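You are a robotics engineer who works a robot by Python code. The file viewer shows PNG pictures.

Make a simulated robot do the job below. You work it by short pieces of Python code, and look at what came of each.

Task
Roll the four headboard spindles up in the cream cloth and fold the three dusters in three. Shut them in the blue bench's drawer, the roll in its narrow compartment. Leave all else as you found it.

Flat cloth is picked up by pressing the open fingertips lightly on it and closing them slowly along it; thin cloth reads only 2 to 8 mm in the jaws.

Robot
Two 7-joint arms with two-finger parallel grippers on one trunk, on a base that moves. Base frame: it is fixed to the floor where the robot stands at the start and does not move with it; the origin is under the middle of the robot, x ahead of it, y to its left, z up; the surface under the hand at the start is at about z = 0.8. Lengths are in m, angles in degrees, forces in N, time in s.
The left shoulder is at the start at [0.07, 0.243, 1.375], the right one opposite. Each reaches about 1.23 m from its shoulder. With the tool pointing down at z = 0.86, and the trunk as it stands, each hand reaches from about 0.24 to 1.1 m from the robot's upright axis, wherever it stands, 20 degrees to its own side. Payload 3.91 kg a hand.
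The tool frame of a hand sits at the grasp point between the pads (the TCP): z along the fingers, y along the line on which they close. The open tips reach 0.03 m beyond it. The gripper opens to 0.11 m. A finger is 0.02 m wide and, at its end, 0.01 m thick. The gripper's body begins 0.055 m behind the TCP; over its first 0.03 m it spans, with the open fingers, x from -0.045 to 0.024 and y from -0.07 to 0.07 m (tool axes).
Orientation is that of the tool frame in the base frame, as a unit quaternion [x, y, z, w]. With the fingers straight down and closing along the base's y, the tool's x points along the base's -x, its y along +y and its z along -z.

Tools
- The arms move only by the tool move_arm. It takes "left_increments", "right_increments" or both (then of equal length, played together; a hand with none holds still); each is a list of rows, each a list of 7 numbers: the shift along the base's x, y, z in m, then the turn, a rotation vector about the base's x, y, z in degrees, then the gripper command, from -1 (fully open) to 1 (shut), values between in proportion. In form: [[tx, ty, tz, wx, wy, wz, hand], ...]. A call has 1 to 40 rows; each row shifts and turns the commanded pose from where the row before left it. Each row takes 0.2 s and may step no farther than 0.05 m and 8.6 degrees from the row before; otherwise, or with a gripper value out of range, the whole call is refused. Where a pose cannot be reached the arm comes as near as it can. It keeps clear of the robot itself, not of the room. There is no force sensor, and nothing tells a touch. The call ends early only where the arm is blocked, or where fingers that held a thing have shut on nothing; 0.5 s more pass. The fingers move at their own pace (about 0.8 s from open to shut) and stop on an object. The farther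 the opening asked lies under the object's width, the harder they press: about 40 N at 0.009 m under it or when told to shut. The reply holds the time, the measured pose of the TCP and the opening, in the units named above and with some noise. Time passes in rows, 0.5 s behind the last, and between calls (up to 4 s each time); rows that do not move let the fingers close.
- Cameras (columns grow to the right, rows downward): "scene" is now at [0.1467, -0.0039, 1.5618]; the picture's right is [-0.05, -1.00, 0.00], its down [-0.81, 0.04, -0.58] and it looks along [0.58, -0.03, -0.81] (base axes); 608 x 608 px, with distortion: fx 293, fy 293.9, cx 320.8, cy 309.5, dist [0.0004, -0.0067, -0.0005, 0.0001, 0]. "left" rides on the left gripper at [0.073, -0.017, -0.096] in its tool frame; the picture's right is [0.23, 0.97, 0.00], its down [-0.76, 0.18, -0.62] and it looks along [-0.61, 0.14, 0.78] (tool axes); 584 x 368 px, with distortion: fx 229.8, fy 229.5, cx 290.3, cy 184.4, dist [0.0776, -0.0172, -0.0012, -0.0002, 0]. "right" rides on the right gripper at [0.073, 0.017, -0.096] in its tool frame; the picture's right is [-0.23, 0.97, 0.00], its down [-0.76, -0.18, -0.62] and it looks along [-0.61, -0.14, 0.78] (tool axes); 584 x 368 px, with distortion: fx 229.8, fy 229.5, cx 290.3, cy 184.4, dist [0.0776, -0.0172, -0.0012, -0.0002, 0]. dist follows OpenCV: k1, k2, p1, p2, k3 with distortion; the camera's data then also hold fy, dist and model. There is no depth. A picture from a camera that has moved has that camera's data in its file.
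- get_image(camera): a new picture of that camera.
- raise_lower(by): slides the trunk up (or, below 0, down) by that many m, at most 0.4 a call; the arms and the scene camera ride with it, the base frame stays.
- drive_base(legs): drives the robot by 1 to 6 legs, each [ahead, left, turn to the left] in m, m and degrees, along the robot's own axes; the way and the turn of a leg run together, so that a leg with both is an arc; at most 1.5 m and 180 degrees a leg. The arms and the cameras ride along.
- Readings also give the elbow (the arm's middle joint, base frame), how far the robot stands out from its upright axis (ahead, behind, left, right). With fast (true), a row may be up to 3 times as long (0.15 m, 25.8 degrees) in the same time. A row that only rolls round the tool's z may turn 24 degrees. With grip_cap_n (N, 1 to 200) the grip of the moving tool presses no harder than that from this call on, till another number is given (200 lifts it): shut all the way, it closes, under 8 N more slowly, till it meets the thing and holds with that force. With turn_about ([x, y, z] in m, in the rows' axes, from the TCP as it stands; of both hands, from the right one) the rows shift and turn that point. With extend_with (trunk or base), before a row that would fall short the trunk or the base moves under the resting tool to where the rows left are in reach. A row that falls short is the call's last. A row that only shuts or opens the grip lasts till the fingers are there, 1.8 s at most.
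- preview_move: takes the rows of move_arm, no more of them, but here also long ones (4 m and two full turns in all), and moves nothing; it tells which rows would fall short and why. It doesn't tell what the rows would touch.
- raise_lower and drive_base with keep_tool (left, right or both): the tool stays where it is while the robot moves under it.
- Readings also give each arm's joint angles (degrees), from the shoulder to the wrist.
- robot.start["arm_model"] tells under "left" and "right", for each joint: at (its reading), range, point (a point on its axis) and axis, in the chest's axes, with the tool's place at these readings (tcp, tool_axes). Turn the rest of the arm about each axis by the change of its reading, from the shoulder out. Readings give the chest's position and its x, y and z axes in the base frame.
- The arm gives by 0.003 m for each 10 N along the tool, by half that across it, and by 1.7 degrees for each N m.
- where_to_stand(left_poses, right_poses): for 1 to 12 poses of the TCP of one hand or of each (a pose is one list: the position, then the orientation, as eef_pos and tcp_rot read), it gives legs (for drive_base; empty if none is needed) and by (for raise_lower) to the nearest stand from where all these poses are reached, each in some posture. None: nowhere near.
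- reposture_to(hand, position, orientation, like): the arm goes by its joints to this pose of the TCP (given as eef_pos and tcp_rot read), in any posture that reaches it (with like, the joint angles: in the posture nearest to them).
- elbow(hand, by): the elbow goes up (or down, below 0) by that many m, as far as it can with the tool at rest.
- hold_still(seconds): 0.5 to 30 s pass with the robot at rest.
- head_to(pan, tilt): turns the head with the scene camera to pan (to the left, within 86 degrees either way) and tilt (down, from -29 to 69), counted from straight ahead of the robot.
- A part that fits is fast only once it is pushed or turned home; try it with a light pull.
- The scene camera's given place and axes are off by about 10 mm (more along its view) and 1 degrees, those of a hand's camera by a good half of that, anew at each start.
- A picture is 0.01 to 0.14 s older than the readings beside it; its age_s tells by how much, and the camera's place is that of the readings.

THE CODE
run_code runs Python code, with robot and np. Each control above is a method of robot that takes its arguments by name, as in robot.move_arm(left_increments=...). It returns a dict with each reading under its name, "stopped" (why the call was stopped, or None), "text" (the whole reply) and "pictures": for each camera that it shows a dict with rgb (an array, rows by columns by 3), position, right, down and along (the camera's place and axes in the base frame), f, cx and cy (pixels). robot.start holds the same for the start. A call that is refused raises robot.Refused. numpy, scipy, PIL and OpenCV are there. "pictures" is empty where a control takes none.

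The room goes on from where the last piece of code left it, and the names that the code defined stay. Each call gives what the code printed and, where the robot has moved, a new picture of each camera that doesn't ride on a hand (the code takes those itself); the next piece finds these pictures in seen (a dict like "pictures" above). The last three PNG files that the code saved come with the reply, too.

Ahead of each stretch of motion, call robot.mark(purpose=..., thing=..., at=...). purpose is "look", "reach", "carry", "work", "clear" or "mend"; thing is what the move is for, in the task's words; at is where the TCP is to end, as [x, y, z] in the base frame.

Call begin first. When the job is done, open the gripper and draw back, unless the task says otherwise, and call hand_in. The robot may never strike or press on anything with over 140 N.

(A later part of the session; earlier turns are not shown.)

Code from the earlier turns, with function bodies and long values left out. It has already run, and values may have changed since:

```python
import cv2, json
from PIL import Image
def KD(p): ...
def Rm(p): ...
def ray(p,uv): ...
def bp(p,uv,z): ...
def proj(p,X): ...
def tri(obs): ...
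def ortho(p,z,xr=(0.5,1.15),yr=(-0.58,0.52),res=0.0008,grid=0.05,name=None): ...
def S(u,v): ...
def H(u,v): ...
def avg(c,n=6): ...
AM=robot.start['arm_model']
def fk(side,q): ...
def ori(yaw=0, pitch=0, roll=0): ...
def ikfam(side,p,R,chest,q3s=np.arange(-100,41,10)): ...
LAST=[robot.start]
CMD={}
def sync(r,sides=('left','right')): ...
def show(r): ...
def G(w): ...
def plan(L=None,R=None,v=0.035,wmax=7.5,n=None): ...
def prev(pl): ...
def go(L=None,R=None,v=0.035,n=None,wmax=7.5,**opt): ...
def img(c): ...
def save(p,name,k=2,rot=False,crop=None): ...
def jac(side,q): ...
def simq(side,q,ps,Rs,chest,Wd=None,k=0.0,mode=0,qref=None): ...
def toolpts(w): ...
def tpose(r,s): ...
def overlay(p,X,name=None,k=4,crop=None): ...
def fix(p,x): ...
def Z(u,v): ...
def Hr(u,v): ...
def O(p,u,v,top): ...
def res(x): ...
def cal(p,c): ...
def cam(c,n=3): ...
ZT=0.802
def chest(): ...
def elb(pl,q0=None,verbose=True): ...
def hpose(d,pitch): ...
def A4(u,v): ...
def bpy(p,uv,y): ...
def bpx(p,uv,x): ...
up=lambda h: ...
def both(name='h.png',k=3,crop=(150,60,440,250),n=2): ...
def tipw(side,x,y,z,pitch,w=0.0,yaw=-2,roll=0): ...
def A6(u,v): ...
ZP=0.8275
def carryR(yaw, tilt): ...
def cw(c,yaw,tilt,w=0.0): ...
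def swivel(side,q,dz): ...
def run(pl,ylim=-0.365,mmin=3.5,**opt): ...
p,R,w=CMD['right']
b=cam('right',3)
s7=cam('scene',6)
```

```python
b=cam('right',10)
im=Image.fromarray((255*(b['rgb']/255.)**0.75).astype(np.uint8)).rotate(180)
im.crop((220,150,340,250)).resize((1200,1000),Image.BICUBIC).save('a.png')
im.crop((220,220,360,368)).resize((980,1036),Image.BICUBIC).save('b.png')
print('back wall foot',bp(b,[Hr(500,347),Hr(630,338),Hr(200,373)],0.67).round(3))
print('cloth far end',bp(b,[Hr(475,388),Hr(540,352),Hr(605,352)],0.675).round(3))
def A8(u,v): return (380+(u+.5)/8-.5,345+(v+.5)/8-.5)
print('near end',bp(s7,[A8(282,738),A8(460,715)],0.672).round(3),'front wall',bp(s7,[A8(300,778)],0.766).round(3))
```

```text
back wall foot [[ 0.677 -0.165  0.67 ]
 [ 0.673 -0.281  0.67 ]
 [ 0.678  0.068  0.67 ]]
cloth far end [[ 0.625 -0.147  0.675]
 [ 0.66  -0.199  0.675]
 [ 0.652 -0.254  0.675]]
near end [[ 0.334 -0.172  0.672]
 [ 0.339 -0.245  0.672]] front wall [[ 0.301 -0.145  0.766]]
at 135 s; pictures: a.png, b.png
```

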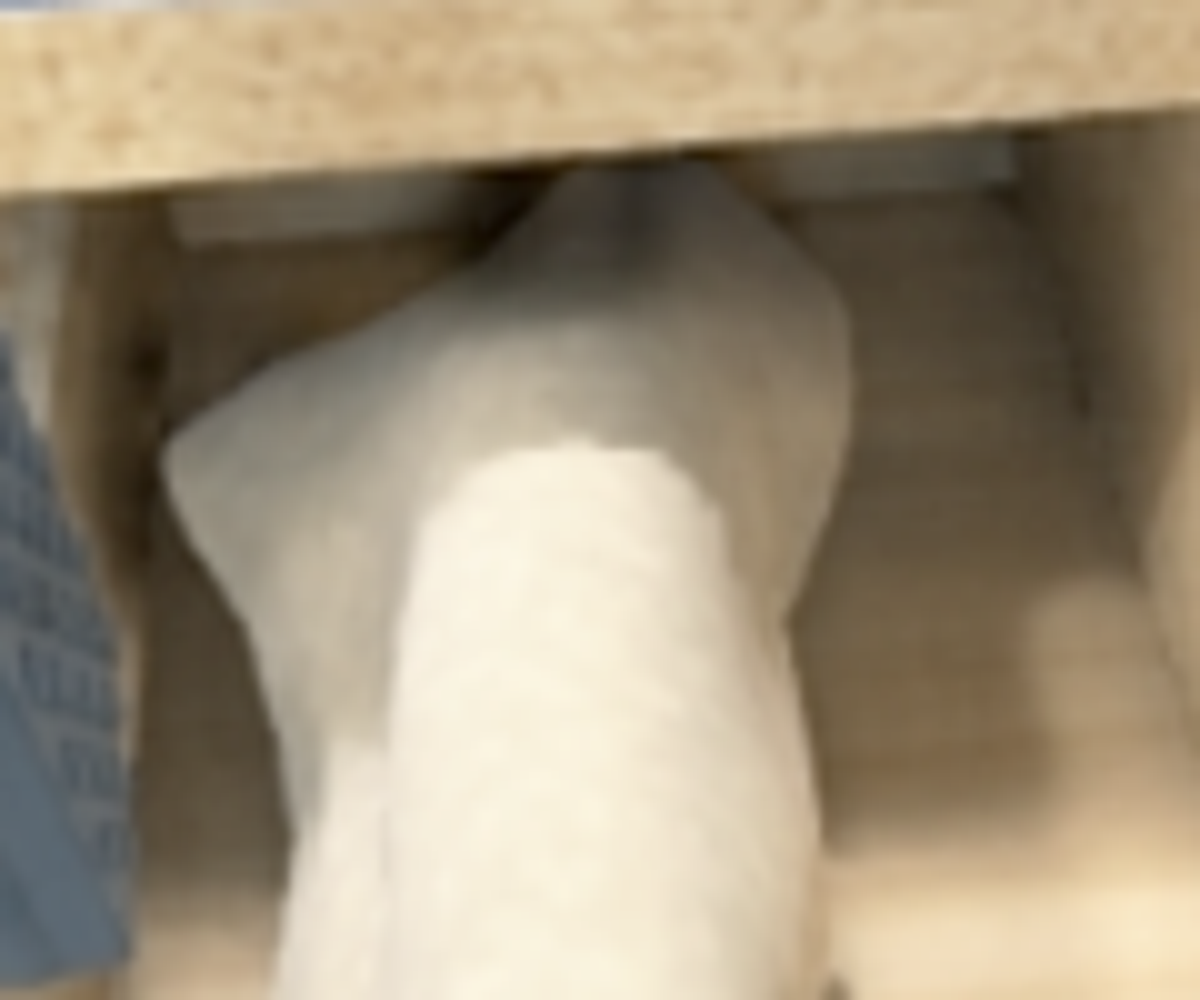

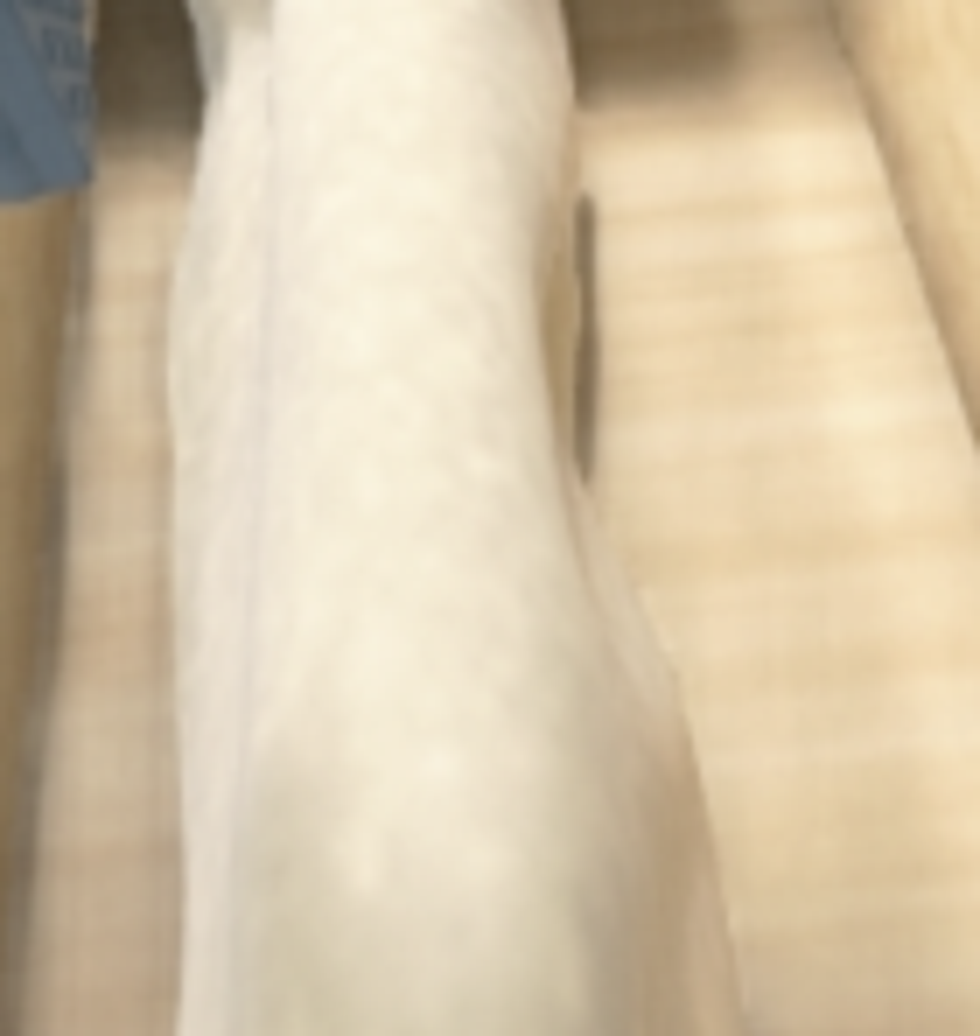

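```python
import matplotlib; matplotlib.use('Agg'); import matplotlib.pyplot as plt
def camat(side,pos,R):
    r=LAST[0]; t,Rt=tpose(r,side); p=cam(side,1); q=dict(p); D=R*Rt.inv()
    q['position']=np.array(pos)+D.apply(p['position']-t)
    for k in('right','down','along'): q[k]=D.apply(p[k])
    return q
c132=camat('right',[0.4781,-0.2051,0.7205],carryR(-89.5,0))
def tang(p,uvs,x0):
    # plane through the camera and an outline; its cut with x=x0
    d=ray(p,uvs); n=np.cross(d[0],d[1]); c=p['position']
    zs=np.array([0.66,0.80]); ys=c[1]-(n[0]*(x0-c[0])+n[2]*(zs-c[2]))/n[1]
    return ys,zs
def B7(u,v): return (583-(220+(u+.5)/7-.5),367-(220+(v+.5)/7-.5))
fig,ax=plt.subplots(figsize=(9,8))
for nm,p,uv in[('132 R',c132,[H(215,0),H(540,450)]),('132 crease',c132,[H(680,0),H(675,400)]),('132 L',c132,[H(722,0),H(720,300)]),
 ('135 R',b,[B7(575,60),B7(580,500)]),('135 Rtop',b,[B7(550,150),B7(540,400)]),('135 crease',b,[B7(272,50),B7(245,700)]),('135 L',b,[B7(170,350),B7(185,950)]),
 ('scene R',s7,[A8(325,200),A8(395,520)]),('scene crease',s7,[A8(218,200),A8(285,560)]),('scene L',s7,[A8(160,260),A8(240,520)])]:
    ys,zs=tang(p,uv,0.47); ax.plot(ys,zs,label=nm,ls='--' if 'crease' in nm else '-')
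ax.set_aspect('equal'); ax.invert_xaxis(); ax.grid(); ax.legend(); ax.set_xlim(-0.13,-0.30); ax.axhline(0.67,color='k'); plt.savefig('a.png',dpi=90)
print(b['position'],c132['position'])
```

```text
Traceback (most recent call last):
  File "code45", line 2, in <module>
    import matplotlib; matplotlib.use('Agg'); import matplotlib.pyplot as plt
    ^^^^^^^^^^^^^^^^^
ModuleNotFoundError: No module named 'matplotlib'
at 135 s; pictures: none, as the robot has not moved
```

```python
def camat(side,pos,R):
    r=LAST[0]; t,Rt=tpose(r,side); p=cam(side,1); q=dict(p); D=R*Rt.inv()
    q['position']=np.array(pos)+D.apply(p['position']-t)
    for k in('right','down','along'): q[k]=D.apply(p[k])
    return q
c132=camat('right',[0.4781,-0.2051,0.7205],carryR(-89.5,0))
def tang(p,uvs,x0):
    d=ray(p,uvs); n=np.cross(d[0],d[1]); c=p['position']
    zs=np.array([0.66,0.80]); ys=c[1]-(n[0]*(x0-c[0])+n[2]*(zs-c[2]))/n[1]
    return ys,zs
def B7(u,v): return (583-(220+(u+.5)/7-.5),367-(220+(v+.5)/7-.5))
im=np.full((900,1000,3),255,np.uint8); T=lambda y,z:(int((-0.13-y)*6000),int((0.80-z)*6000))
for y in np.arange(-0.29,-0.13,0.01): cv2.line(im,T(y,0.66),T(y,0.8),(225,225,225)); cv2.putText(im,'%.2f'%y,T(y,0.655),0,0.4,(0,0,0))
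for z in np.arange(0.66,0.8,0.01): cv2.line(im,T(-0.13,z),T(-0.3,z),(225,225,225)); cv2.putText(im,'%.2f'%z,T(-0.13,z),0,0.4,(0,0,0))
for nm,p,uv in[('132 R',c132,[H(215,0),H(540,450)]),('132 crease',c132,[H(680,0),H(675,400)]),('132 L',c132,[H(722,0),H(720,300)]),
 ('135 R',b,[B7(575,60),B7(580,500)]),('135 Rtop',b,[B7(550,150),B7(540,400)]),('135 crease',b,[B7(272,50),B7(245,700)]),('135 L',b,[B7(170,350),B7(185,950)]),
 ('scene R',s7,[A8(325,200),A8(395,520)]),('scene crease',s7,[A8(218,200),A8(285,560)]),('scene L',s7,[A8(160,260),A8(240,520)])]:
    ys,zs=tang(p,uv,0.47); col={'132':(255,0,0),'135':(0,150,0),'sce':(0,0,255)}[nm[:3]]
    cv2.line(im,T(ys[0],zs[0]),T(ys[1],zs[1]),col,1 if 'crease' in nm else 2,cv2.LINE_AA)
Image.fromarray(im).save('a.png'); print(b['position'],c132['position'])
```

```text
[ 0.36425237 -0.1990147   0.93386278] [ 0.39057109 -0.18567375  0.77747026]
at 135 s; pictures: a.png
```

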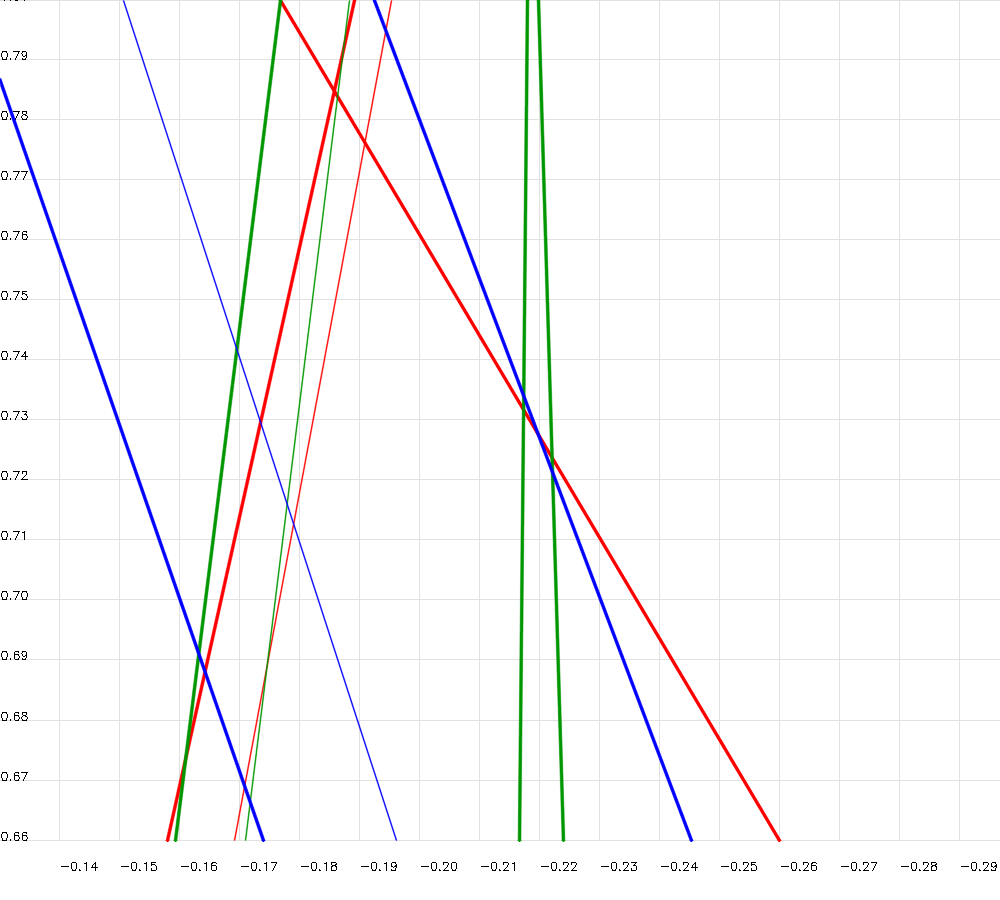

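```python
ZF=0.670
# gripper body half-width from the hand picture
t,Rt=tpose(LAST[0],'left'); a=cam('left',1)
for uv in[H(15,520),H(155,393),H(888,499),H(965,620)]:
    d=Rt.inv().apply(ray(a,[uv])[0]); c=Rt.inv().apply(a['position']-t); print((c+d*(0.024-c[0])/d[0]).round(3))
RR=ori(88,0.1); p0=np.array([0.905,-0.258,ZP+0.0003])
pl=plan(R=[([0.62,-0.235,0.90],ori(35,6),0.05),(p0+[-0.03,0,0.04],ori(84,1),0.03),(p0+up(0.012),RR,0.03),(p0,RR,0.03),(p0+[-0.02,0.022,0],RR,0.03),(p0+[-0.21,0.245,0],RR,0.03),(p0+[-0.23,0.27,0],RR,0.03)],v=[0.04,0.04,0.025,0.006,0.012,0.025,0.012])
prev(pl); o=elb(pl); print(o['right'][1][::4].round(2).tolist())
```

```text
[ 0.024 -0.05  -0.074]
[ 0.024 -0.05  -0.056]
[ 0.024  0.053 -0.055]
[ 0.024  0.052 -0.072]
34 rows: every row is in reach
right elbow y min/max -0.346 -0.251 zmin 0.950 end q [ 17.  18. -33.  95.  25. -99. -54.] margin [ 50.  41. 114.  21. 130.  13.  91.]
[[-0.03, -0.27, 0.95], [0.12, -0.33, 0.97], [0.28, -0.34, 1.02], [0.4, -0.31, 1.08], [0.41, -0.3, 1.08], [0.37, -0.3, 1.05], [0.32, -0.29, 1.02], [0.27, -0.27, 0.99], [0.25, -0.25, 0.97]]
at 135 s; pictures: scene
```

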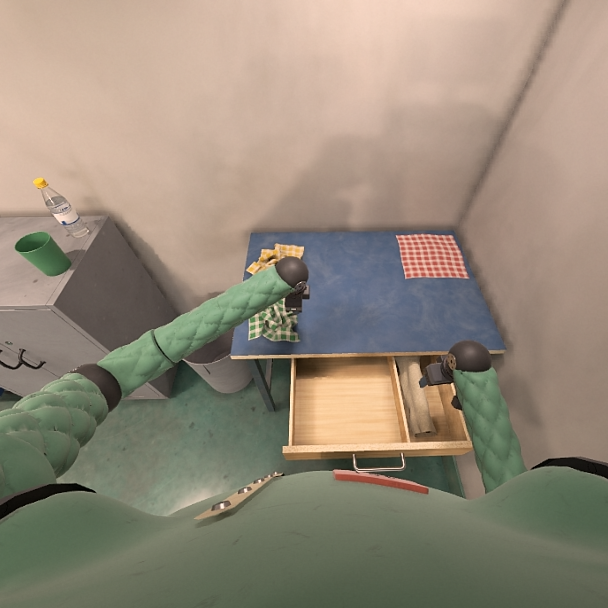

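```python
import copy
def chain(steps,q0=None,verbose=True):
    keep=copy.deepcopy(CMD); q={s:np.array(LAST[0][s+'_joint angles']) for s in('left','right')}; q.update(q0 or {})
    try:
        for nm,L,R in steps:
            pl=plan(L,R); o=elb(pl,q,False); tx=nm.ljust(10)
            for s in pl:
                qq,e=o[s]; rg=np.array(AM[s]['range']); mg=np.minimum(qq-rg[:,0],rg[:,1]-qq).min(0)
                tx+=' | %s ey %.2f..%.2f tr %.2f mg %.0f(j%d) q3 %.0f'%(s[0],e[:,1].min(),e[:,1].max(),np.hypot(e[:,0],e[:,1]-chest()[1]).min(),mg.min(),mg.argmin()+1,qq[-1][2])
                q[s]=qq[-1]; CMD[s]=[pl[s][1][-1],pl[s][2][-1],pl[s][3][-1]]
            if verbose: print(tx)
    finally:
        CMD.update(keep)
    return q
def pair(x,yc,z,pitch,hw=0.10,w=0.0,yaw=-1.5):
    s=np.sin(np.radians(yaw))
    return tipw('left',x-s*hw,yc+hw,z,pitch,w,yaw),tipw('right',x+s*hw,yc-hw,z,pitch,w,yaw)
def pairs(lst,**k):
    P_=[pair(*a,**k) for a in lst]; return [p[0] for p in P_],[p[1] for p in P_]
slide=[([0.62,-0.235,0.90],ori(35,6),0.05),(p0+[-0.03,0,0.04],ori(84,1),0.03),(p0+up(0.012),RR,0.03),(p0,RR,0.03),(p0+[-0.02,0.022,0],RR,0.03),(p0+[-0.21,0.245,0],RR,0.03),(p0+[-0.23,0.27,0],RR,0.03)]
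def zsteps(xf,yc=0.037):
    return [('lift',*pairs([(0.6,0,0.93,25),(0.54,yc,1.02,42),(xf,yc,0.89,30)])),('z',*pairs([(xf-0.09,yc,0.80,20),(xf,yc,0.72,25),(xf-0.04,yc,0.685,10),(xf-0.06,yc,0.85,10)]))]
steps=[('slide',None,slide),('pinch',*pairs([(0.66,-0.08,0.83,0),(0.66,-0.08,0.80,0)]))]+zsteps(0.55)+[('green',*pairs([(0.65,0.265,0.85,0),(0.65,0.265,0.80,0)],hw=0.065))]+zsteps(0.47)+[('yellow',*pairs([(0.93,0.28,0.85,0),(0.93,0.28,0.80,0)],hw=0.085))]+zsteps(0.42)
for dz in(0,-0.012):
    print(dz); chain(steps,{'right':swivel('right',LAST[0]['right_joint angles'],dz)})
```

```text
0
slide      | r ey -0.35..-0.25 tr 0.41 mg 13(j6) q3 -33
pinch      | l ey 0.44..0.57 tr 0.49 mg 19(j6) q3 -63 | r ey -0.38..-0.28 tr 0.48 mg 15(j6) q3 -24
lift       | l ey 0.47..0.62 tr 0.50 mg 12(j4) q3 -71 | r ey -0.39..-0.37 tr 0.52 mg 4(j4) q3 -28
z          | l ey 0.58..0.62 tr 0.52 mg 19(j6) q3 -69 | r ey -0.38..-0.34 tr 0.48 mg 16(j4) q3 -28
green      | l ey 0.63..0.71 tr 0.57 mg 21(j6) q3 -60 | r ey -0.34..-0.12 tr 0.37 mg 8(j6) q3 -40
lift       | l ey 0.57..0.67 tr 0.56 mg 11(j4) q3 -77 | r ey -0.40..-0.16 tr 0.39 mg 3(j4) q3 -29
z          | l ey 0.61..0.63 tr 0.53 mg 18(j4) q3 -75 | r ey -0.40..-0.36 tr 0.50 mg 10(j4) q3 -29
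yellow     | l ey 0.54..0.66 tr 0.58 mg 20(j6) q3 -61 | r ey -0.37..-0.01 tr 0.44 mg 14(j6) q3 -35
lift       | l ey 0.55..0.63 tr 0.57 mg 10(j4) q3 -84 | r ey -0.41..-0.07 tr 0.48 mg 2(j4) q3 -29
z          | l ey 0.62..0.64 tr 0.54 mg 15(j4) q3 -81 | r ey -0.42..-0.38 tr 0.52 mg 7(j4) q3 -30
-0.012
slide      | r ey -0.32..-0.22 tr 0.36 mg 11(j6) q3 -30
pinch      | l ey 0.44..0.57 tr 0.49 mg 19(j6) q3 -63 | r ey -0.35..-0.26 tr 0.46 mg 13(j6) q3 -20
lift       | l ey 0.47..0.62 tr 0.50 mg 12(j4) q3 -71 | r ey -0.36..-0.34 tr 0.49 mg 4(j4) q3 -24
z          | l ey 0.58..0.62 tr 0.52 mg 19(j6) q3 -69 | r ey -0.35..-0.31 tr 0.46 mg 16(j4) q3 -25
green      | l ey 0.63..0.71 tr 0.57 mg 21(j6) q3 -60 | r ey -0.31..-0.10 tr 0.35 mg 7(j6) q3 -37
lift       | l ey 0.57..0.67 tr 0.56 mg 11(j4) q3 -77 | r ey -0.37..-0.14 tr 0.37 mg 3(j4) q3 -25
z          | l ey 0.61..0.63 tr 0.53 mg 18(j4) q3 -75 | r ey -0.37..-0.34 tr 0.48 mg 10(j4) q3 -25
yellow     | l ey 0.54..0.66 tr 0.58 mg 20(j6) q3 -61 | r ey -0.34..-0.00 tr 0.42 mg 13(j6) q3 -32
lift       | l ey 0.55..0.63 tr 0.57 mg 10(j4) q3 -84 | r ey -0.37..-0.05 tr 0.46 mg 2(j4) q3 -25
z          | l ey 0.62..0.64 tr 0.54 mg 15(j4) q3 -81 | r ey -0.38..-0.35 tr 0.49 mg 7(j4) q3 -26
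at 135 s; pictures: none, as the robot has not moved
```

```python
def zsteps(xf,yc=0.037):
    return [('lift',*pairs([(0.62,0,0.92,18),(0.56,yc,1.0,30),(xf,yc,0.89,22)])),('z',*pairs([(xf-0.09,yc,0.80,15),(xf,yc,0.72,25),(xf-0.04,yc,0.685,10),(xf-0.06,yc,0.85,10)]))]
steps=[('slide',None,slide),('pinch',*pairs([(0.66,-0.08,0.83,0),(0.66,-0.08,0.80,0)]))]+zsteps(0.55)+[('green',*pairs([(0.65,0.265,0.83,0),(0.65,0.265,0.80,0)],hw=0.065))]+zsteps(0.47)+[('yellow',*pairs([(0.93,0.28,0.85,0),(0.93,0.28,0.80,0)],hw=0.085))]+zsteps(0.42)
for dz in(-0.018,-0.024):
    q1=swivel('right',LAST[0]['right_joint angles'],dz); print(dz,q1.round(0),fk('right',q1)[2][3]+chest()); chain(steps,{'right':q1})
```

```text
-0.018 [-20.   6.  10. 126.  10. -99. -10.] [-0.07836299 -0.16143382  0.93666946]
slide      | r ey -0.30..-0.18 tr 0.33 mg 10(j6) q3 -27
pinch      | l ey 0.44..0.57 tr 0.49 mg 19(j6) q3 -63 | r ey -0.33..-0.24 tr 0.44 mg 12(j6) q3 -17
lift       | l ey 0.47..0.61 tr 0.50 mg 13(j6) q3 -68 | r ey -0.33..-0.32 tr 0.46 mg 9(j4) q3 -22
z          | l ey 0.58..0.61 tr 0.52 mg 19(j6) q3 -68 | r ey -0.33..-0.30 tr 0.44 mg 17(j4) q3 -23
green      | l ey 0.63..0.70 tr 0.57 mg 20(j6) q3 -59 | r ey -0.29..-0.09 tr 0.33 mg 9(j6) q3 -35
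lift       | l ey 0.56..0.67 tr 0.56 mg 12(j6) q3 -73 | r ey -0.34..-0.12 tr 0.35 mg 7(j4) q3 -22
z          | l ey 0.60..0.63 tr 0.52 mg 17(j6) q3 -74 | r ey -0.35..-0.32 tr 0.46 mg 11(j4) q3 -23
yellow     | l ey 0.54..0.66 tr 0.57 mg 19(j6) q3 -59 | r ey -0.31..0.00 tr 0.40 mg 12(j6) q3 -29
lift       | l ey 0.55..0.63 tr 0.57 mg 12(j6) q3 -79 | r ey -0.35..-0.04 tr 0.45 mg 5(j4) q3 -22
z          | l ey 0.62..0.64 tr 0.53 mg 15(j4) q3 -80 | r ey -0.36..-0.33 tr 0.47 mg 7(j4) q3 -23
-0.024 [ -19.   -0.   14.  126.    6. -100.  -17.] [-0.06811208 -0.10761241  0.93066491]
slide      | r ey -0.28..-0.13 tr 0.27 mg 8(j6) q3 -23
pinch      | l ey 0.44..0.57 tr 0.49 mg 19(j6) q3 -63 | r ey -0.30..-0.21 tr 0.41 mg 11(j6) q3 -13
lift       | l ey 0.47..0.61 tr 0.50 mg 13(j6) q3 -68 | r ey -0.29..-0.28 tr 0.42 mg 9(j4) q3 -18
z          | l ey 0.58..0.61 tr 0.52 mg 19(j6) q3 -68 | r ey -0.29..-0.26 tr 0.40 mg 16(j6) q3 -19
green      | l ey 0.63..0.70 tr 0.57 mg 20(j6) q3 -59 | r ey -0.25..-0.06 tr 0.30 mg 8(j6) q3 -31
lift       | l ey 0.56..0.67 tr 0.56 mg 12(j6) q3 -73 | r ey -0.29..-0.09 tr 0.32 mg 7(j4) q3 -18
z          | l ey 0.60..0.63 tr 0.52 mg 17(j6) q3 -74 | r ey -0.30..-0.28 tr 0.42 mg 11(j4) q3 -19
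yellow     | l ey 0.54..0.66 tr 0.57 mg 19(j6) q3 -59 | r ey -0.27..0.01 tr 0.36 mg 11(j6) q3 -25
lift       | l ey 0.55..0.63 tr 0.57 mg 12(j6) q3 -79 | r ey -0.30..-0.03 tr 0.42 mg 5(j4) q3 -18
z          | l ey 0.62..0.64 tr 0.53 mg 15(j4) q3 -80 | r ey -0.31..-0.29 tr 0.44 mg 7(j4) q3 -19
at 135 s; pictures: none, as the robot has not moved
```

```python
robot.mark(purpose='reach',thing='red duster',at=p0.tolist())
go(R=slide[:4],v=[0.04,0.04,0.025,0.006])
r=LAST[0]; dz=r['right_eef_pos'][2]-p0[2]; print(dz)
if 0.003<dz<0.007:
    robot.mark(purpose='carry',thing='red duster',at=slide[-1][0].tolist())
    go(R=slide[4:],v=[0.012,0.025,0.012])
b=cam('right',2); save(b,'r.png'); s7=cam('scene',4); ortho(s7,ZT,name='o.png');
```

```text
right elbow y min/max -0.346 -0.268 zmin 0.950 end q [ 39.  23. -27.  54.  34. -86. -81.] margin [ 50.  41. 120.  21. 130.  13.  91.]
t 138.5 stopped None base [0.0028, 0.1404, 0.2] chest [0.0119, 0.1403, 1.4558]
  left [0.6912 0.1891 0.9164] err mm [-1.  -0.9  2.4] deg [ 0.2 -0.4 -0.2] w 0.0367 elbow [0.361, 0.608, 1.058] q [34.0, 27.7, -59.4, 105.3, 29.6, -90.5, -33.2]
  right [ 0.9064 -0.256   0.8321] err mm [1.4 2.  4.3] deg [ 0.1 -0.1  0.2] w 0.0297 elbow [0.4009, -0.305, 1.079] q [37.4, 24.0, -26.6, 58.8, 34.1, -87.2, -80.1]
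0.0042999999999999705
right elbow y min/max -0.302 -0.253 zmin 0.970 end q [ 17.  18. -34.  95.  25. -99. -54.] margin [ 83.  41. 113.  49. 130.  16.  92.]
t 142.5 stopped None base [0.0027, 0.1404, 0.2] chest [0.0106, 0.1415, 1.4547]
  left [0.6916 0.1897 0.9164] err mm [-0.6 -0.3  2.4] deg [ 0.1 -0.3 -0.2] w 0.0367 elbow [0.362, 0.607, 1.057] q [34.1, 27.7, -59.3, 105.2, 29.8, -90.6, -33.3]
  right [0.6772 0.015  0.832 ] err mm [2.2 3.  4.2] deg [ 0.1 -0.1  0.1] w 0.0297 elbow [0.25, -0.253, 0.967] q [16.8, 18.5, -33.2, 97.1, 24.5, -100.1, -53.7]
at 142 s; pictures: scene, r.png, o.png
```

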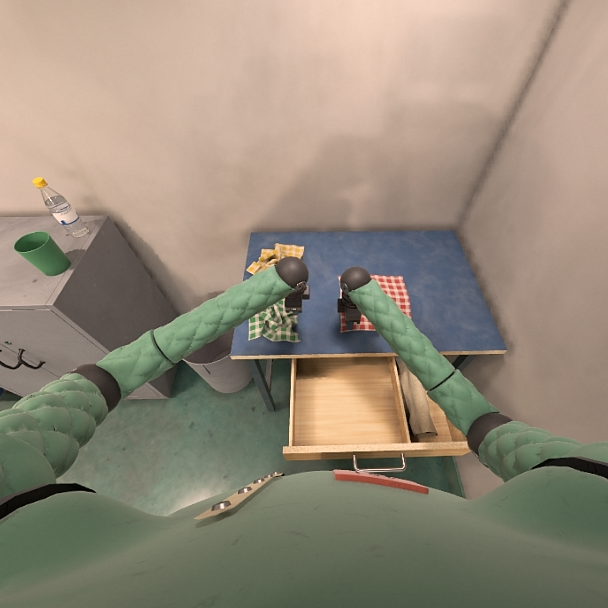

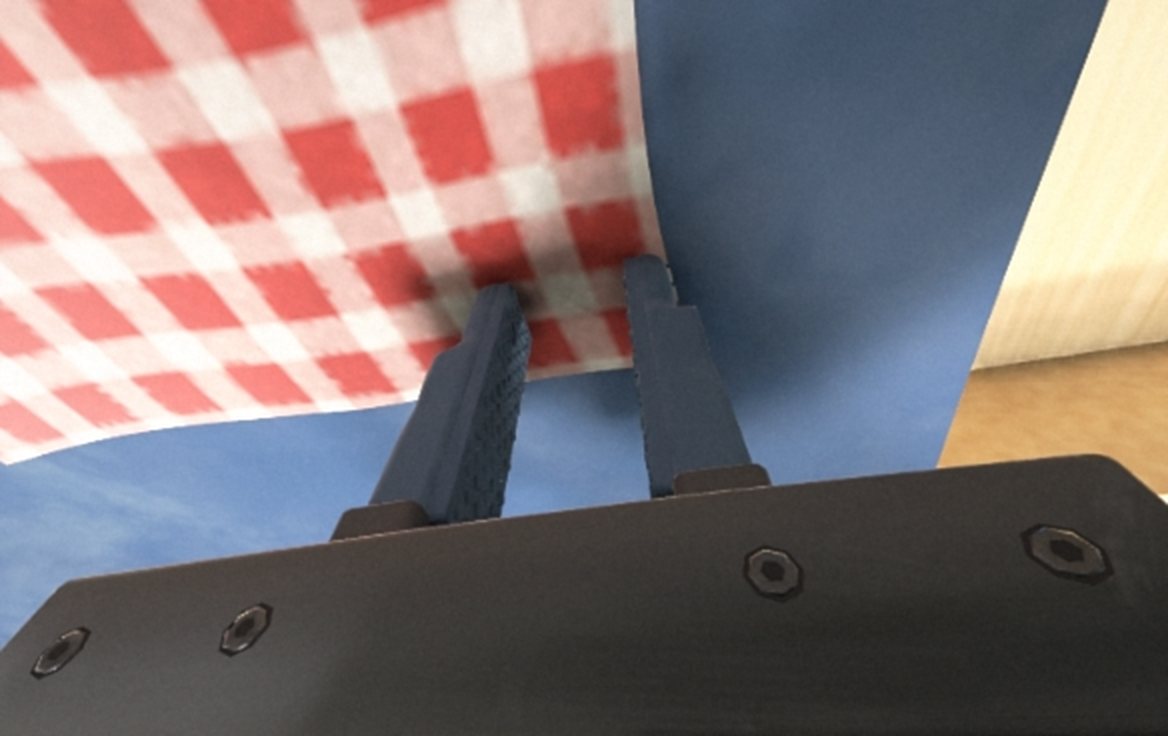

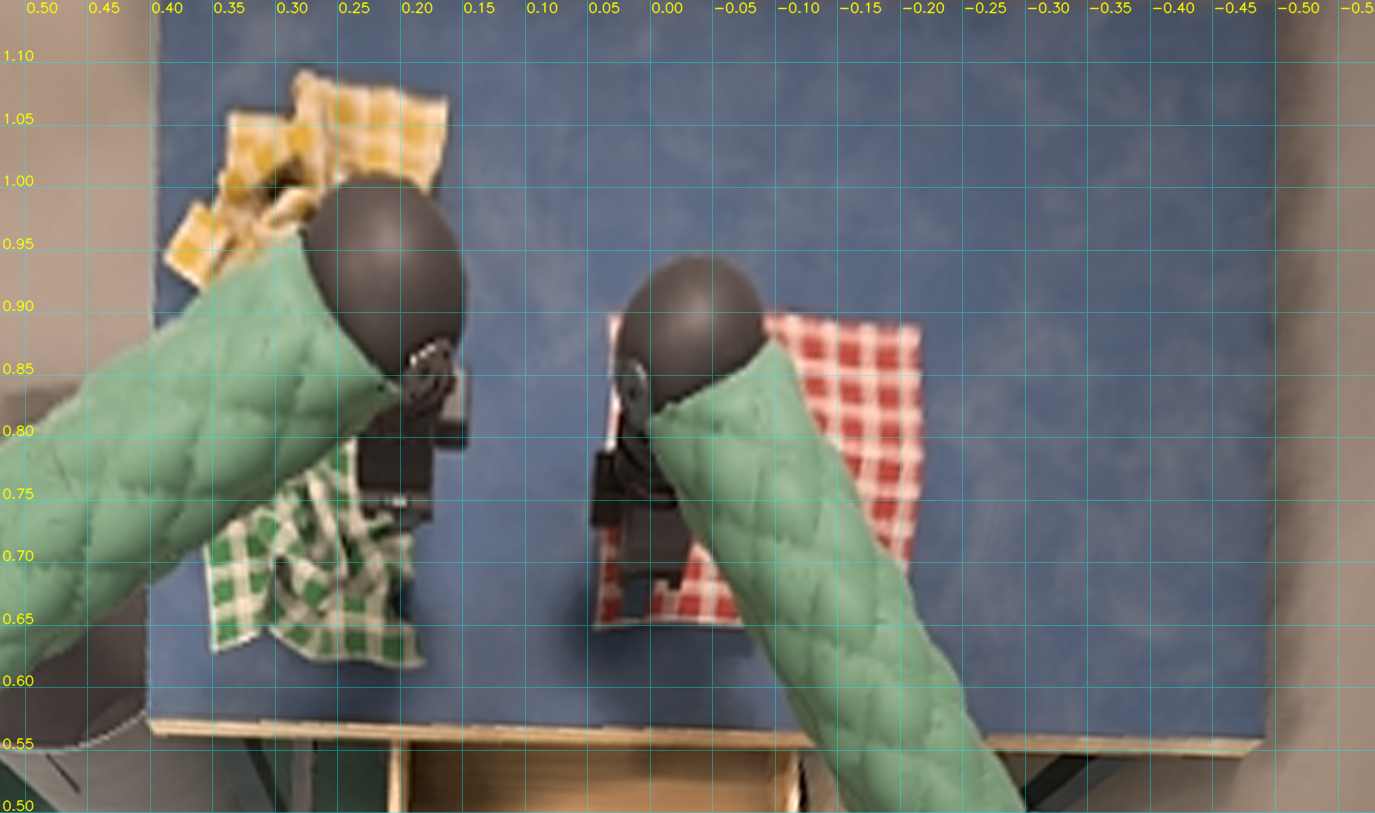

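```python
W1=0.031
RL=ori(-91.5,-0.45); RR=ori(88.5,-0.25)
pL=np.array([0.6495+0.006+W1/2,0.017,ZP]); pR=np.array([0.642+0.006+W1/2,-0.172,ZP])
robot.mark(purpose='reach',thing="red duster's near corners",at=pR.tolist())
p,_,_=CMD['right']
go(L=[([0.688,0.185,0.905],ori(-92,12),W1),(pL+[0.004,0.04,0.035],ori(-91.5,2),W1),(pL+up(0.014),RL,W1)],R=[(p+[0,-0.002,0.02],RR,W1),(pR+[0,0.04,0.028],RR,W1),(pR+up(0.014),RR,W1)],v=[0.012,0.04,0.025])
r=robot.elbow(hand='right',by=-0.04); show(r)
a,b=both()
s7=cam('scene',6); save(s7,'a.png',k=8,crop=(380,345,480,455))
def hortho(a,b,z,xc,ycl,ycr,name='o.png',h=0.06,res=0.0002):
    Image.fromarray(np.hstack([ortho(a,z,xr=(xc-h,xc+h),yr=(ycl-h,ycl+h),res=res,grid=0.02),ortho(b,z,xr=(xc-h,xc+h),yr=(ycr-h,ycr+h),res=res,grid=0.02)])).save(name)
hortho(a,b,ZT,0.67,0.02,-0.175)
```

```text
left elbow y min/max 0.435 0.601 zmin 1.028 end q [ 35.   9. -63.  84.  36. -94. -32.] margin [100.  32.  84.  41. 128.  20. 138.]
right elbow y min/max -0.366 -0.253 zmin 0.970 end q [ 12.  31. -24.  99.  34. -97. -63.] margin [ 78.  41. 114.  44. 130.  13. 109.]
Traceback (most recent call last):
  File "code51", line 7, in <module>
    go(L=[([0.688,0.185,0.905],ori(-92,12),W1),(pL+[0.004,0.04,0.035],ori(-91.5,2),W1),(pL+up(0.014),RL,W1)],R=[(p+[0,-0.002,0.02],RR,W1),(pR+[0,0.04,0.028],RR,W1),(pR+up(0.014),RR,W1)],v=[0.012,0.04,0.025])
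    ~~^^^^^^^^^^^^^^^^^^^^^^^^^^^^^^^^^^^^^^^^^^^^^^^^^^^^^^^^^^^^^^^^^^^^^^^^^^^^^^^^^^^^^^^^^^^^^^^^^^^^^^^^^^^^^^^^^^^^^^^^^^^^^^^^^^^^^^^^^^^^^^^^^^^^^^^^^^^^^^^^^^^^^^^^^^^^^^^^^^^^^^^^^^^^^^^^^^^^^^^^^
  File "code6", line 68, in go
    def go(L=None,R=None,v=0.035,n=None,wmax=7.5,**opt): return run(plan(L,R,v,wmax,n),**opt)
                                                                ~~~^^^^^^^^^^^^^^^^^^^^^^^^^^
  File "code39", line 7, in run
    if s=='right' and e[:,1].min()<ylim: raise RuntimeError('right elbow too near the wall')
                                         ^^^^^^^^^^^^^^^^^^^^^^^^^^^^^^^^^^^^^^^^^^^^^^^^^^^
RuntimeError: right elbow too near the wall
at 142 s; pictures: none, as the robot has not moved
```

```python
Lw=[([0.688,0.185,0.905],ori(-92,12),W1),(pL+[0.004,0.04,0.035],ori(-91.5,2),W1),(pL+up(0.014),RL,W1)]
Rw=[(p+[0,-0.002,0.02],RR,W1),(pR+[0,0.04,0.028],RR,W1),(pR+up(0.014),RR,W1)]
q1=swivel('right',LAST[0]['right_joint angles'],-0.022); print(q1.round(0),fk('right',q1)[2][3]+chest())
chain([('pinch',Lw,Rw)]+steps[2:],{'right':q1})
r=robot.elbow(hand='right',by=-0.022); show(r)
go(L=Lw,R=Rw,v=[0.012,0.04,0.025])
a,b=both()
s7=cam('scene',6); save(s7,'a.png',k=8,crop=(380,345,480,455))
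def hortho(a,b,z,xc,ycl,ycr,name='o.png',h=0.06,res=0.0002):
    Image.fromarray(np.hstack([ortho(a,z,xr=(xc-h,xc+h),yr=(ycl-h,ycl+h),res=res,grid=0.02),ortho(b,z,xr=(xc-h,xc+h),yr=(ycr-h,ycr+h),res=res,grid=0.02)])).save(name)
hortho(a,b,ZT,0.67,0.02,-0.175)
```

```text
[  13.   12.  -26.   97.   17. -103.  -61.] [ 0.22673234 -0.20170445  0.94764213]
pinch      | l ey 0.43..0.60 tr 0.49 mg 20(j6) q3 -63 | r ey -0.31..-0.20 tr 0.42 mg 10(j6) q3 -16
lift       | l ey 0.46..0.61 tr 0.51 mg 13(j6) q3 -68 | r ey -0.31..-0.30 tr 0.45 mg 9(j4) q3 -20
z          | l ey 0.58..0.62 tr 0.52 mg 19(j6) q3 -69 | r ey -0.31..-0.28 tr 0.43 mg 17(j6) q3 -21
green      | l ey 0.63..0.70 tr 0.57 mg 20(j6) q3 -59 | r ey -0.27..-0.08 tr 0.32 mg 9(j6) q3 -34
lift       | l ey 0.56..0.67 tr 0.56 mg 12(j6) q3 -74 | r ey -0.32..-0.11 tr 0.34 mg 7(j4) q3 -20
z          | l ey 0.61..0.63 tr 0.53 mg 17(j6) q3 -74 | r ey -0.33..-0.30 tr 0.45 mg 10(j4) q3 -21
yellow     | l ey 0.54..0.66 tr 0.57 mg 19(j6) q3 -60 | r ey -0.30..0.00 tr 0.38 mg 12(j6) q3 -27
lift       | l ey 0.55..0.63 tr 0.57 mg 12(j6) q3 -80 | r ey -0.33..-0.04 tr 0.44 mg 5(j4) q3 -20
z          | l ey 0.62..0.64 tr 0.54 mg 15(j4) q3 -81 | r ey -0.34..-0.31 tr 0.46 mg 7(j4) q3 -21
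t 143.3 stopped None base [0.0028, 0.1404, 0.2] chest [0.0101, 0.1426, 1.4552]
  left [0.6915 0.1904 0.9167] err mm [-0.7  0.4  2.7] deg [ 0.1 -0.3 -0.2] w 0.0367 elbow [0.362, 0.607, 1.058] q [34.1, 27.7, -59.3, 105.1, 29.8, -90.5, -33.3]
  right [0.6771 0.0154 0.832 ] err mm [2.1 3.4 4.2] deg [ 0.2 -0.1  0.1] w 0.0297 elbow [0.224, -0.2, 0.946] q [13.1, 12.2, -25.2, 97.0, 16.9, -102.8, -61.2]
left elbow y min/max 0.435 0.601 zmin 1.029 end q [ 35.   9. -63.  83.  36. -94. -32.] margin [100.  32.  84.  42. 128.  20. 138.]
right elbow y min/max -0.308 -0.200 zmin 0.949 end q [   9.   24.  -15.   98.   26. -101.  -71.] margin [ 75.  35. 122.  44. 138.  10. 101.]
t 146.1 stopped None base [0.0027, 0.1404, 0.2] chest [0.0113, 0.1379, 1.4548]
  left [0.6702 0.0172 0.8448] err mm [-0.8  0.2  3.3] deg [ 0.1 -0.5 -0.2] w 0.0308 elbow [0.395, 0.442, 1.026] q [35.3, 9.6, -62.9, 86.4, 34.9, -94.9, -31.5]
  right [ 0.6646 -0.1696  0.8411] err mm [ 1.1  2.4 -0.4] deg [ 0.2 -0.3  0. ] w 0.03 elbow [0.182, -0.31, 0.968] q [8.7, 23.7, -15.1, 100.5, 25.6, -101.4, -70.2]
at 146 s; pictures: scene, h.png, a.png, o.png
```

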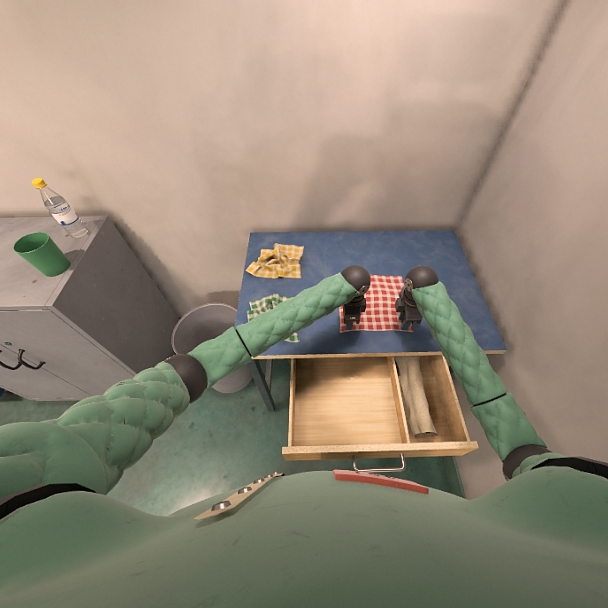

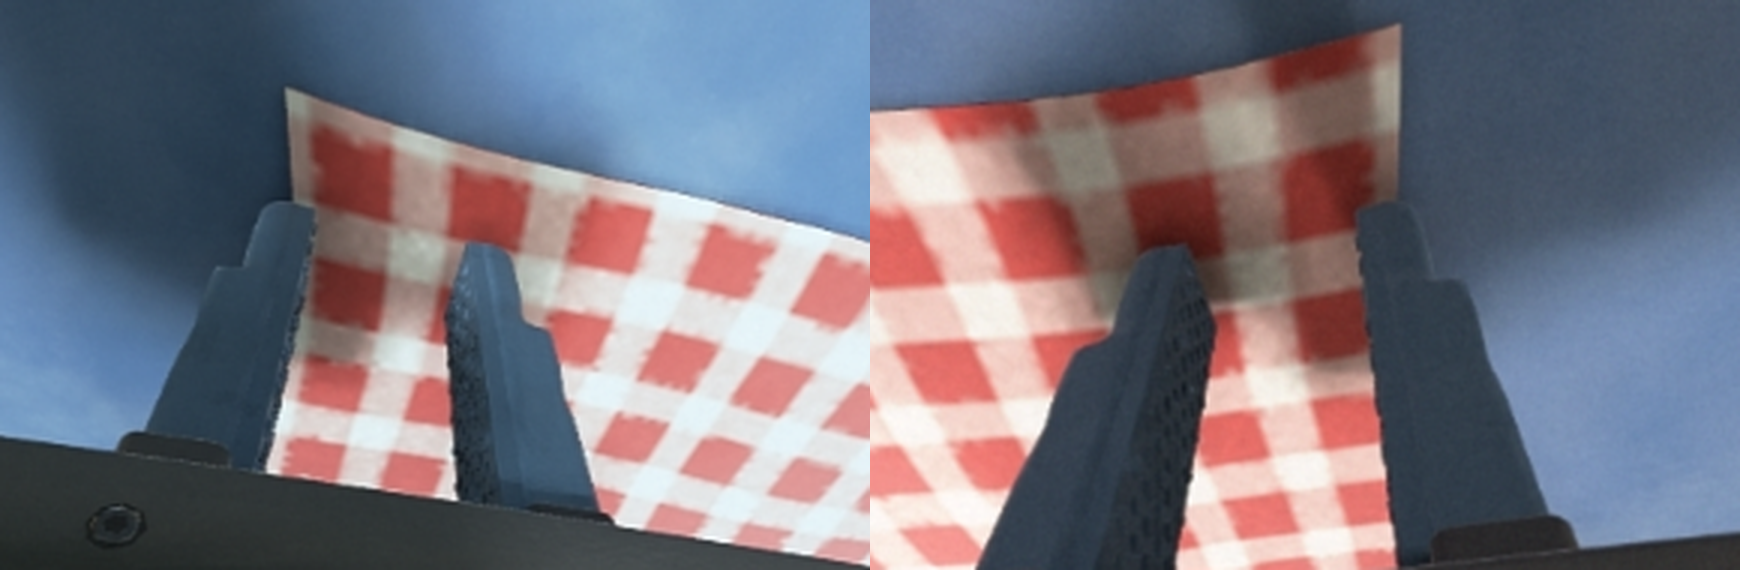

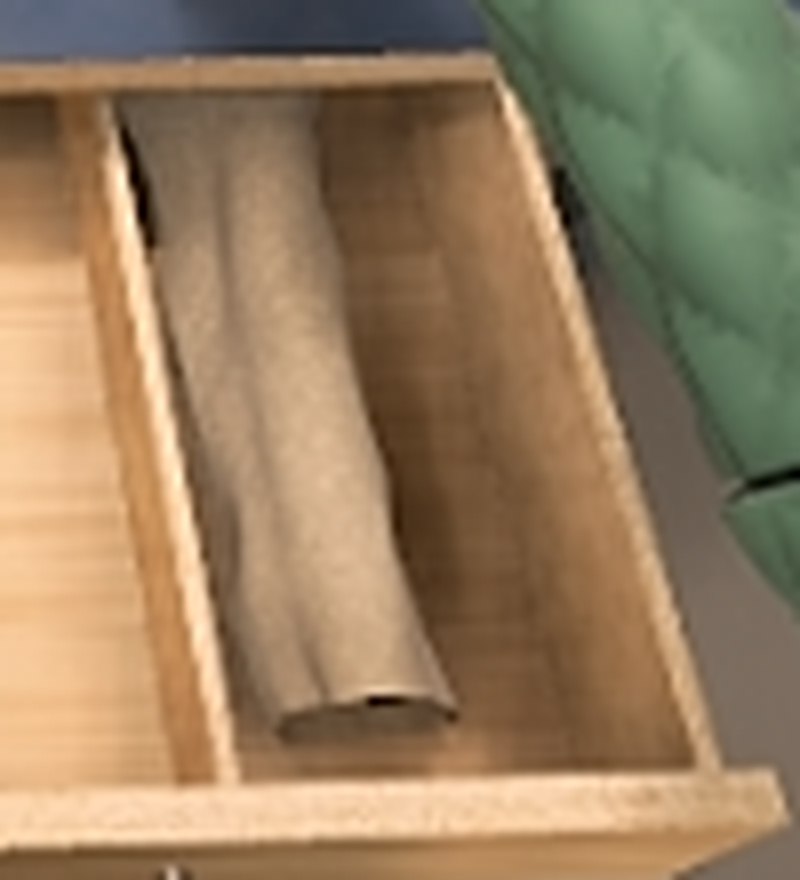

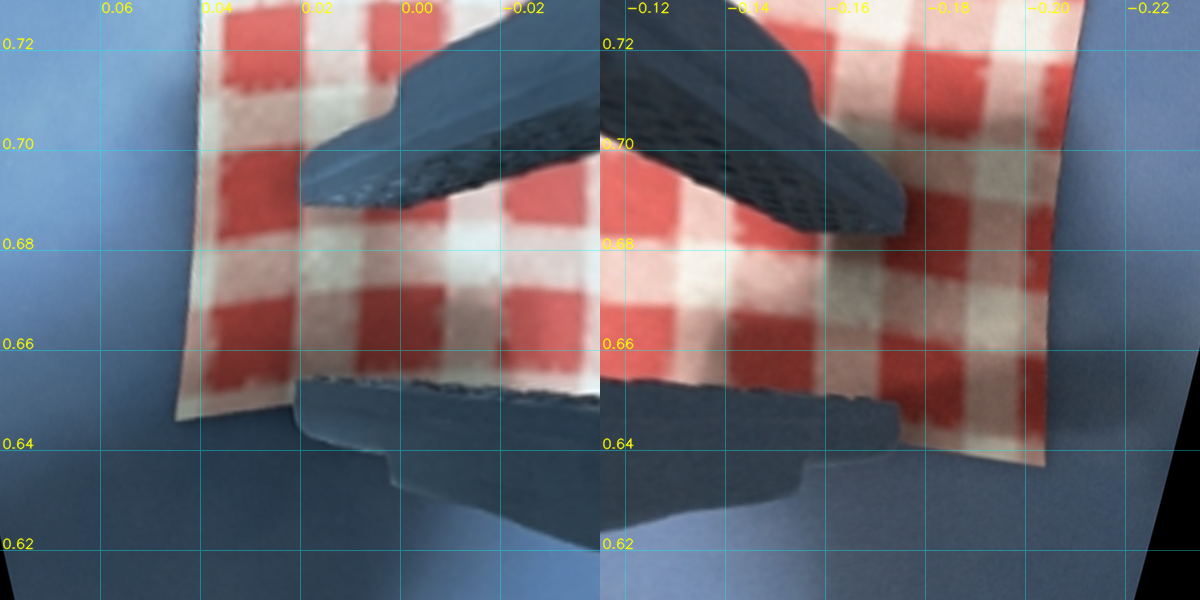

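```python
def pinch(pL,RL,pR,RR,w,shift=0.4):
    dL=RL.apply([0,1,0]); dR=-RR.apply([0,1,0]); dL[2]=0; dR[2]=0
    go(L=[(pL,RL,w),(None,None,w),(pL+dL*w*shift,RL,0.004),(None,None,0.0)],R=[(pR,RR,w),(None,None,w),(pR+dR*w*shift,RR,0.004),(None,None,0.0)],n=[2,1,6,1],grip_cap_n=30)
robot.mark(purpose='work',thing='red duster',at=[0.675,-0.177,0.83])
pinch(np.array([0.671,0.017,0.826]),ori(-91.5,-0.7),np.array([0.6612,-0.178,0.8288]),ori(88.5,-0.5),W1)
a,b=both()
```

```text
left elbow y min/max 0.427 0.433 zmin 1.026 end q [ 35.   8. -63.  81.  36. -92. -34.] margin [101.  31.  84.  61. 128.  22. 138.]
right elbow y min/max -0.312 -0.309 zmin 0.969 end q [  10.   23.  -16.   96.   26. -100.  -71.] margin [ 75.  46. 131.  46. 138.  15. 101.]
t 154.0 stopped None base [0.0028, 0.1404, 0.2] chest [0.0093, 0.1387, 1.4549]
  left [0.6826 0.0155 0.832 ] err mm [-0.8 -1.2  6. ] deg [-0.2 -0.5 -0.3] w 0.0073 elbow [0.398, 0.434, 1.028] q [35.7, 8.8, -62.7, 83.1, 35.2, -93.1, -33.2]
  right [ 0.6748 -0.1753  0.8321] err mm [1.2 3.  3.3] deg [0.5 0.1 0. ] w 0.0016 elbow [0.191, -0.31, 0.97] q [9.8, 23.7, -15.3, 97.8, 26.2, -100.5, -71.0]
at 154 s; pictures: scene, h.png
```

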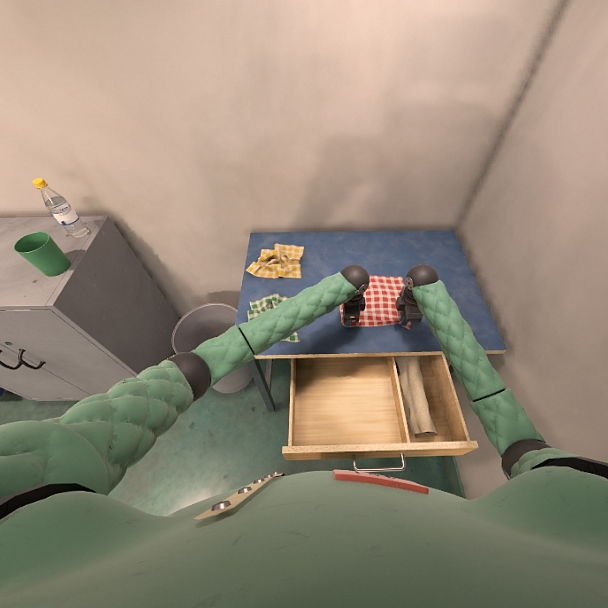

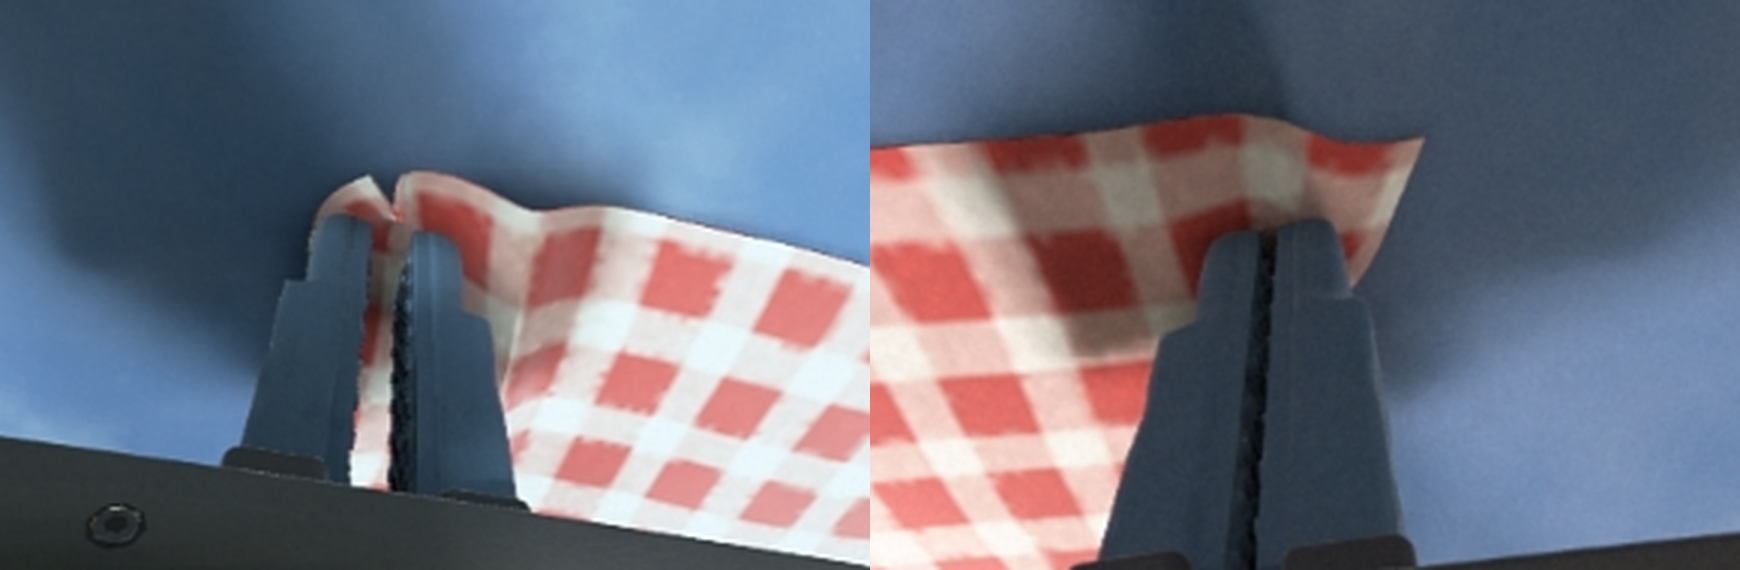

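```python
robot.mark(purpose='carry',thing='red duster',at=[0.675,-0.177,0.865])
go(L=[(CMD['left'][0]+[0,0,0.035],ori(-91.5,3),0.0)],R=[(CMD['right'][0]+[0.002,0,0.032],ori(88.5,3),0.0)],v=0.012)
a,b=both(crop=(130,30,440,230),k=2.8); s7=cam('scene',4); save(s7,'a.png',k=8,crop=(320,260,440,350))
```

```text
left elbow y min/max 0.430 0.437 zmin 1.032 end q [ 36.   9. -63.  85.  34. -94. -32.] margin [102.  32.  84.  59. 129.  21. 139.]
right elbow y min/max -0.316 -0.312 zmin 0.972 end q [  10.   24.  -15.  100.   25. -100.  -71.] margin [ 76.  47. 131.  44. 138.  15. 101.]
t 154.8 stopped stopped in row 3 (left hand): the held thing left the tool; the commanded pose is now the measured one base [0.0028, 0.1404, 0.2] chest [0.0109, 0.1382, 1.4547]
  left [0.682  0.0177 0.8528] err mm [-1.4  1.  -8.2] deg [-0.2  1.1 -0.3] w 0.0 elbow [0.4, 0.443, 1.03] q [36.0, 9.7, -62.7, 86.4, 34.2, -94.2, -31.9]
  right [ 0.6756 -0.1757  0.8507] err mm [  0.    2.6 -10.1] deg [0.1 1.  0. ] w 0.0016 elbow [0.187, -0.315, 0.971] q [9.3, 24.4, -15.1, 100.7, 25.6, -100.1, -70.2]
t: 154.8
left_eef_pos: [0.682, 0.0177, 0.8528]
left_tcp_rot: [0.718, 0.696, 0.011, 0.013]
left_width: 0.0
left_joint angles: [36.0, 9.7, -62.7, 86.4, 34.2, -94.2, -31.9]
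left_elbow: [0.4, 0.443, 1.03]
right_eef_pos: [0.6756, -0.1757, 0.8507]
right_tcp_rot: [-0.698, 0.716, -0.012, 0.013]
right_width: 0.0016
right_joint angles: [9.3, 24.4, -15.1, 100.7, 25.6, -100.1, -70.2]
right_elbow: [0.187, -0.315, 0.971]
left joints allow a turn about the tool's z of: [160.0, -120.0]
right joints allow a turn about the tool's z of: [130.0, -120.0]
trunk travel left (down, up): [-0.9, 0.04]
robot x, y, heading: [0.0028, 0.1404, 0.2]
stands out: [0.74, 0.27, 0.39, 0.55]
chest position: [0.0109, 0.1382, 1.4547]
chest axes: [[1.0, 0.0018, -0.0074], [-0.0017, 1.0, 0.0021], [0.0074, -0.0021, 1.0]]
head pan, tilt: [-2.9, 54.0]
stopped in row 3 (left hand): the held thing left the tool; the commanded pose is now the measured one
Traceback (most recent call last):
  File "code54", line 3, in <module>
    go(L=[(CMD['left'][0]+[0,0,0.035],ori(-91.5,3),0.0)],R=[(CMD['right'][0]+[0.002,0,0.032],ori(88.5,3),0.0)],v=0.012)
    ~~^^^^^^^^^^^^^^^^^^^^^^^^^^^^^^^^^^^^^^^^^^^^^^^^^^^^^^^^^^^^^^^^^^^^^^^^^^^^^^^^^^^^^^^^^^^^^^^^^^^^^^^^^^^^^^^^^
  File "code6", line 68, in go
    def go(L=None,R=None,v=0.035,n=None,wmax=7.5,**opt): return run(plan(L,R,v,wmax,n),**opt)
                                                                ~~~^^^^^^^^^^^^^^^^^^^^^^^^^^
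  File "code39", line 10, in run
    return _run(pl,**opt)
  File "code6", line 66, in run
    show(r); print(r['text']); raise RuntimeError('stopped: %s'%r['stopped'])
                               ^^^^^^^^^^^^^^^^^^^^^^^^^^^^^^^^^^^^^^^^^^^^^^
RuntimeError: stopped: stopped in row 3 (left hand): the held thing left the tool; the commanded pose is now the measured one
at 155 s; pictures: scene
```

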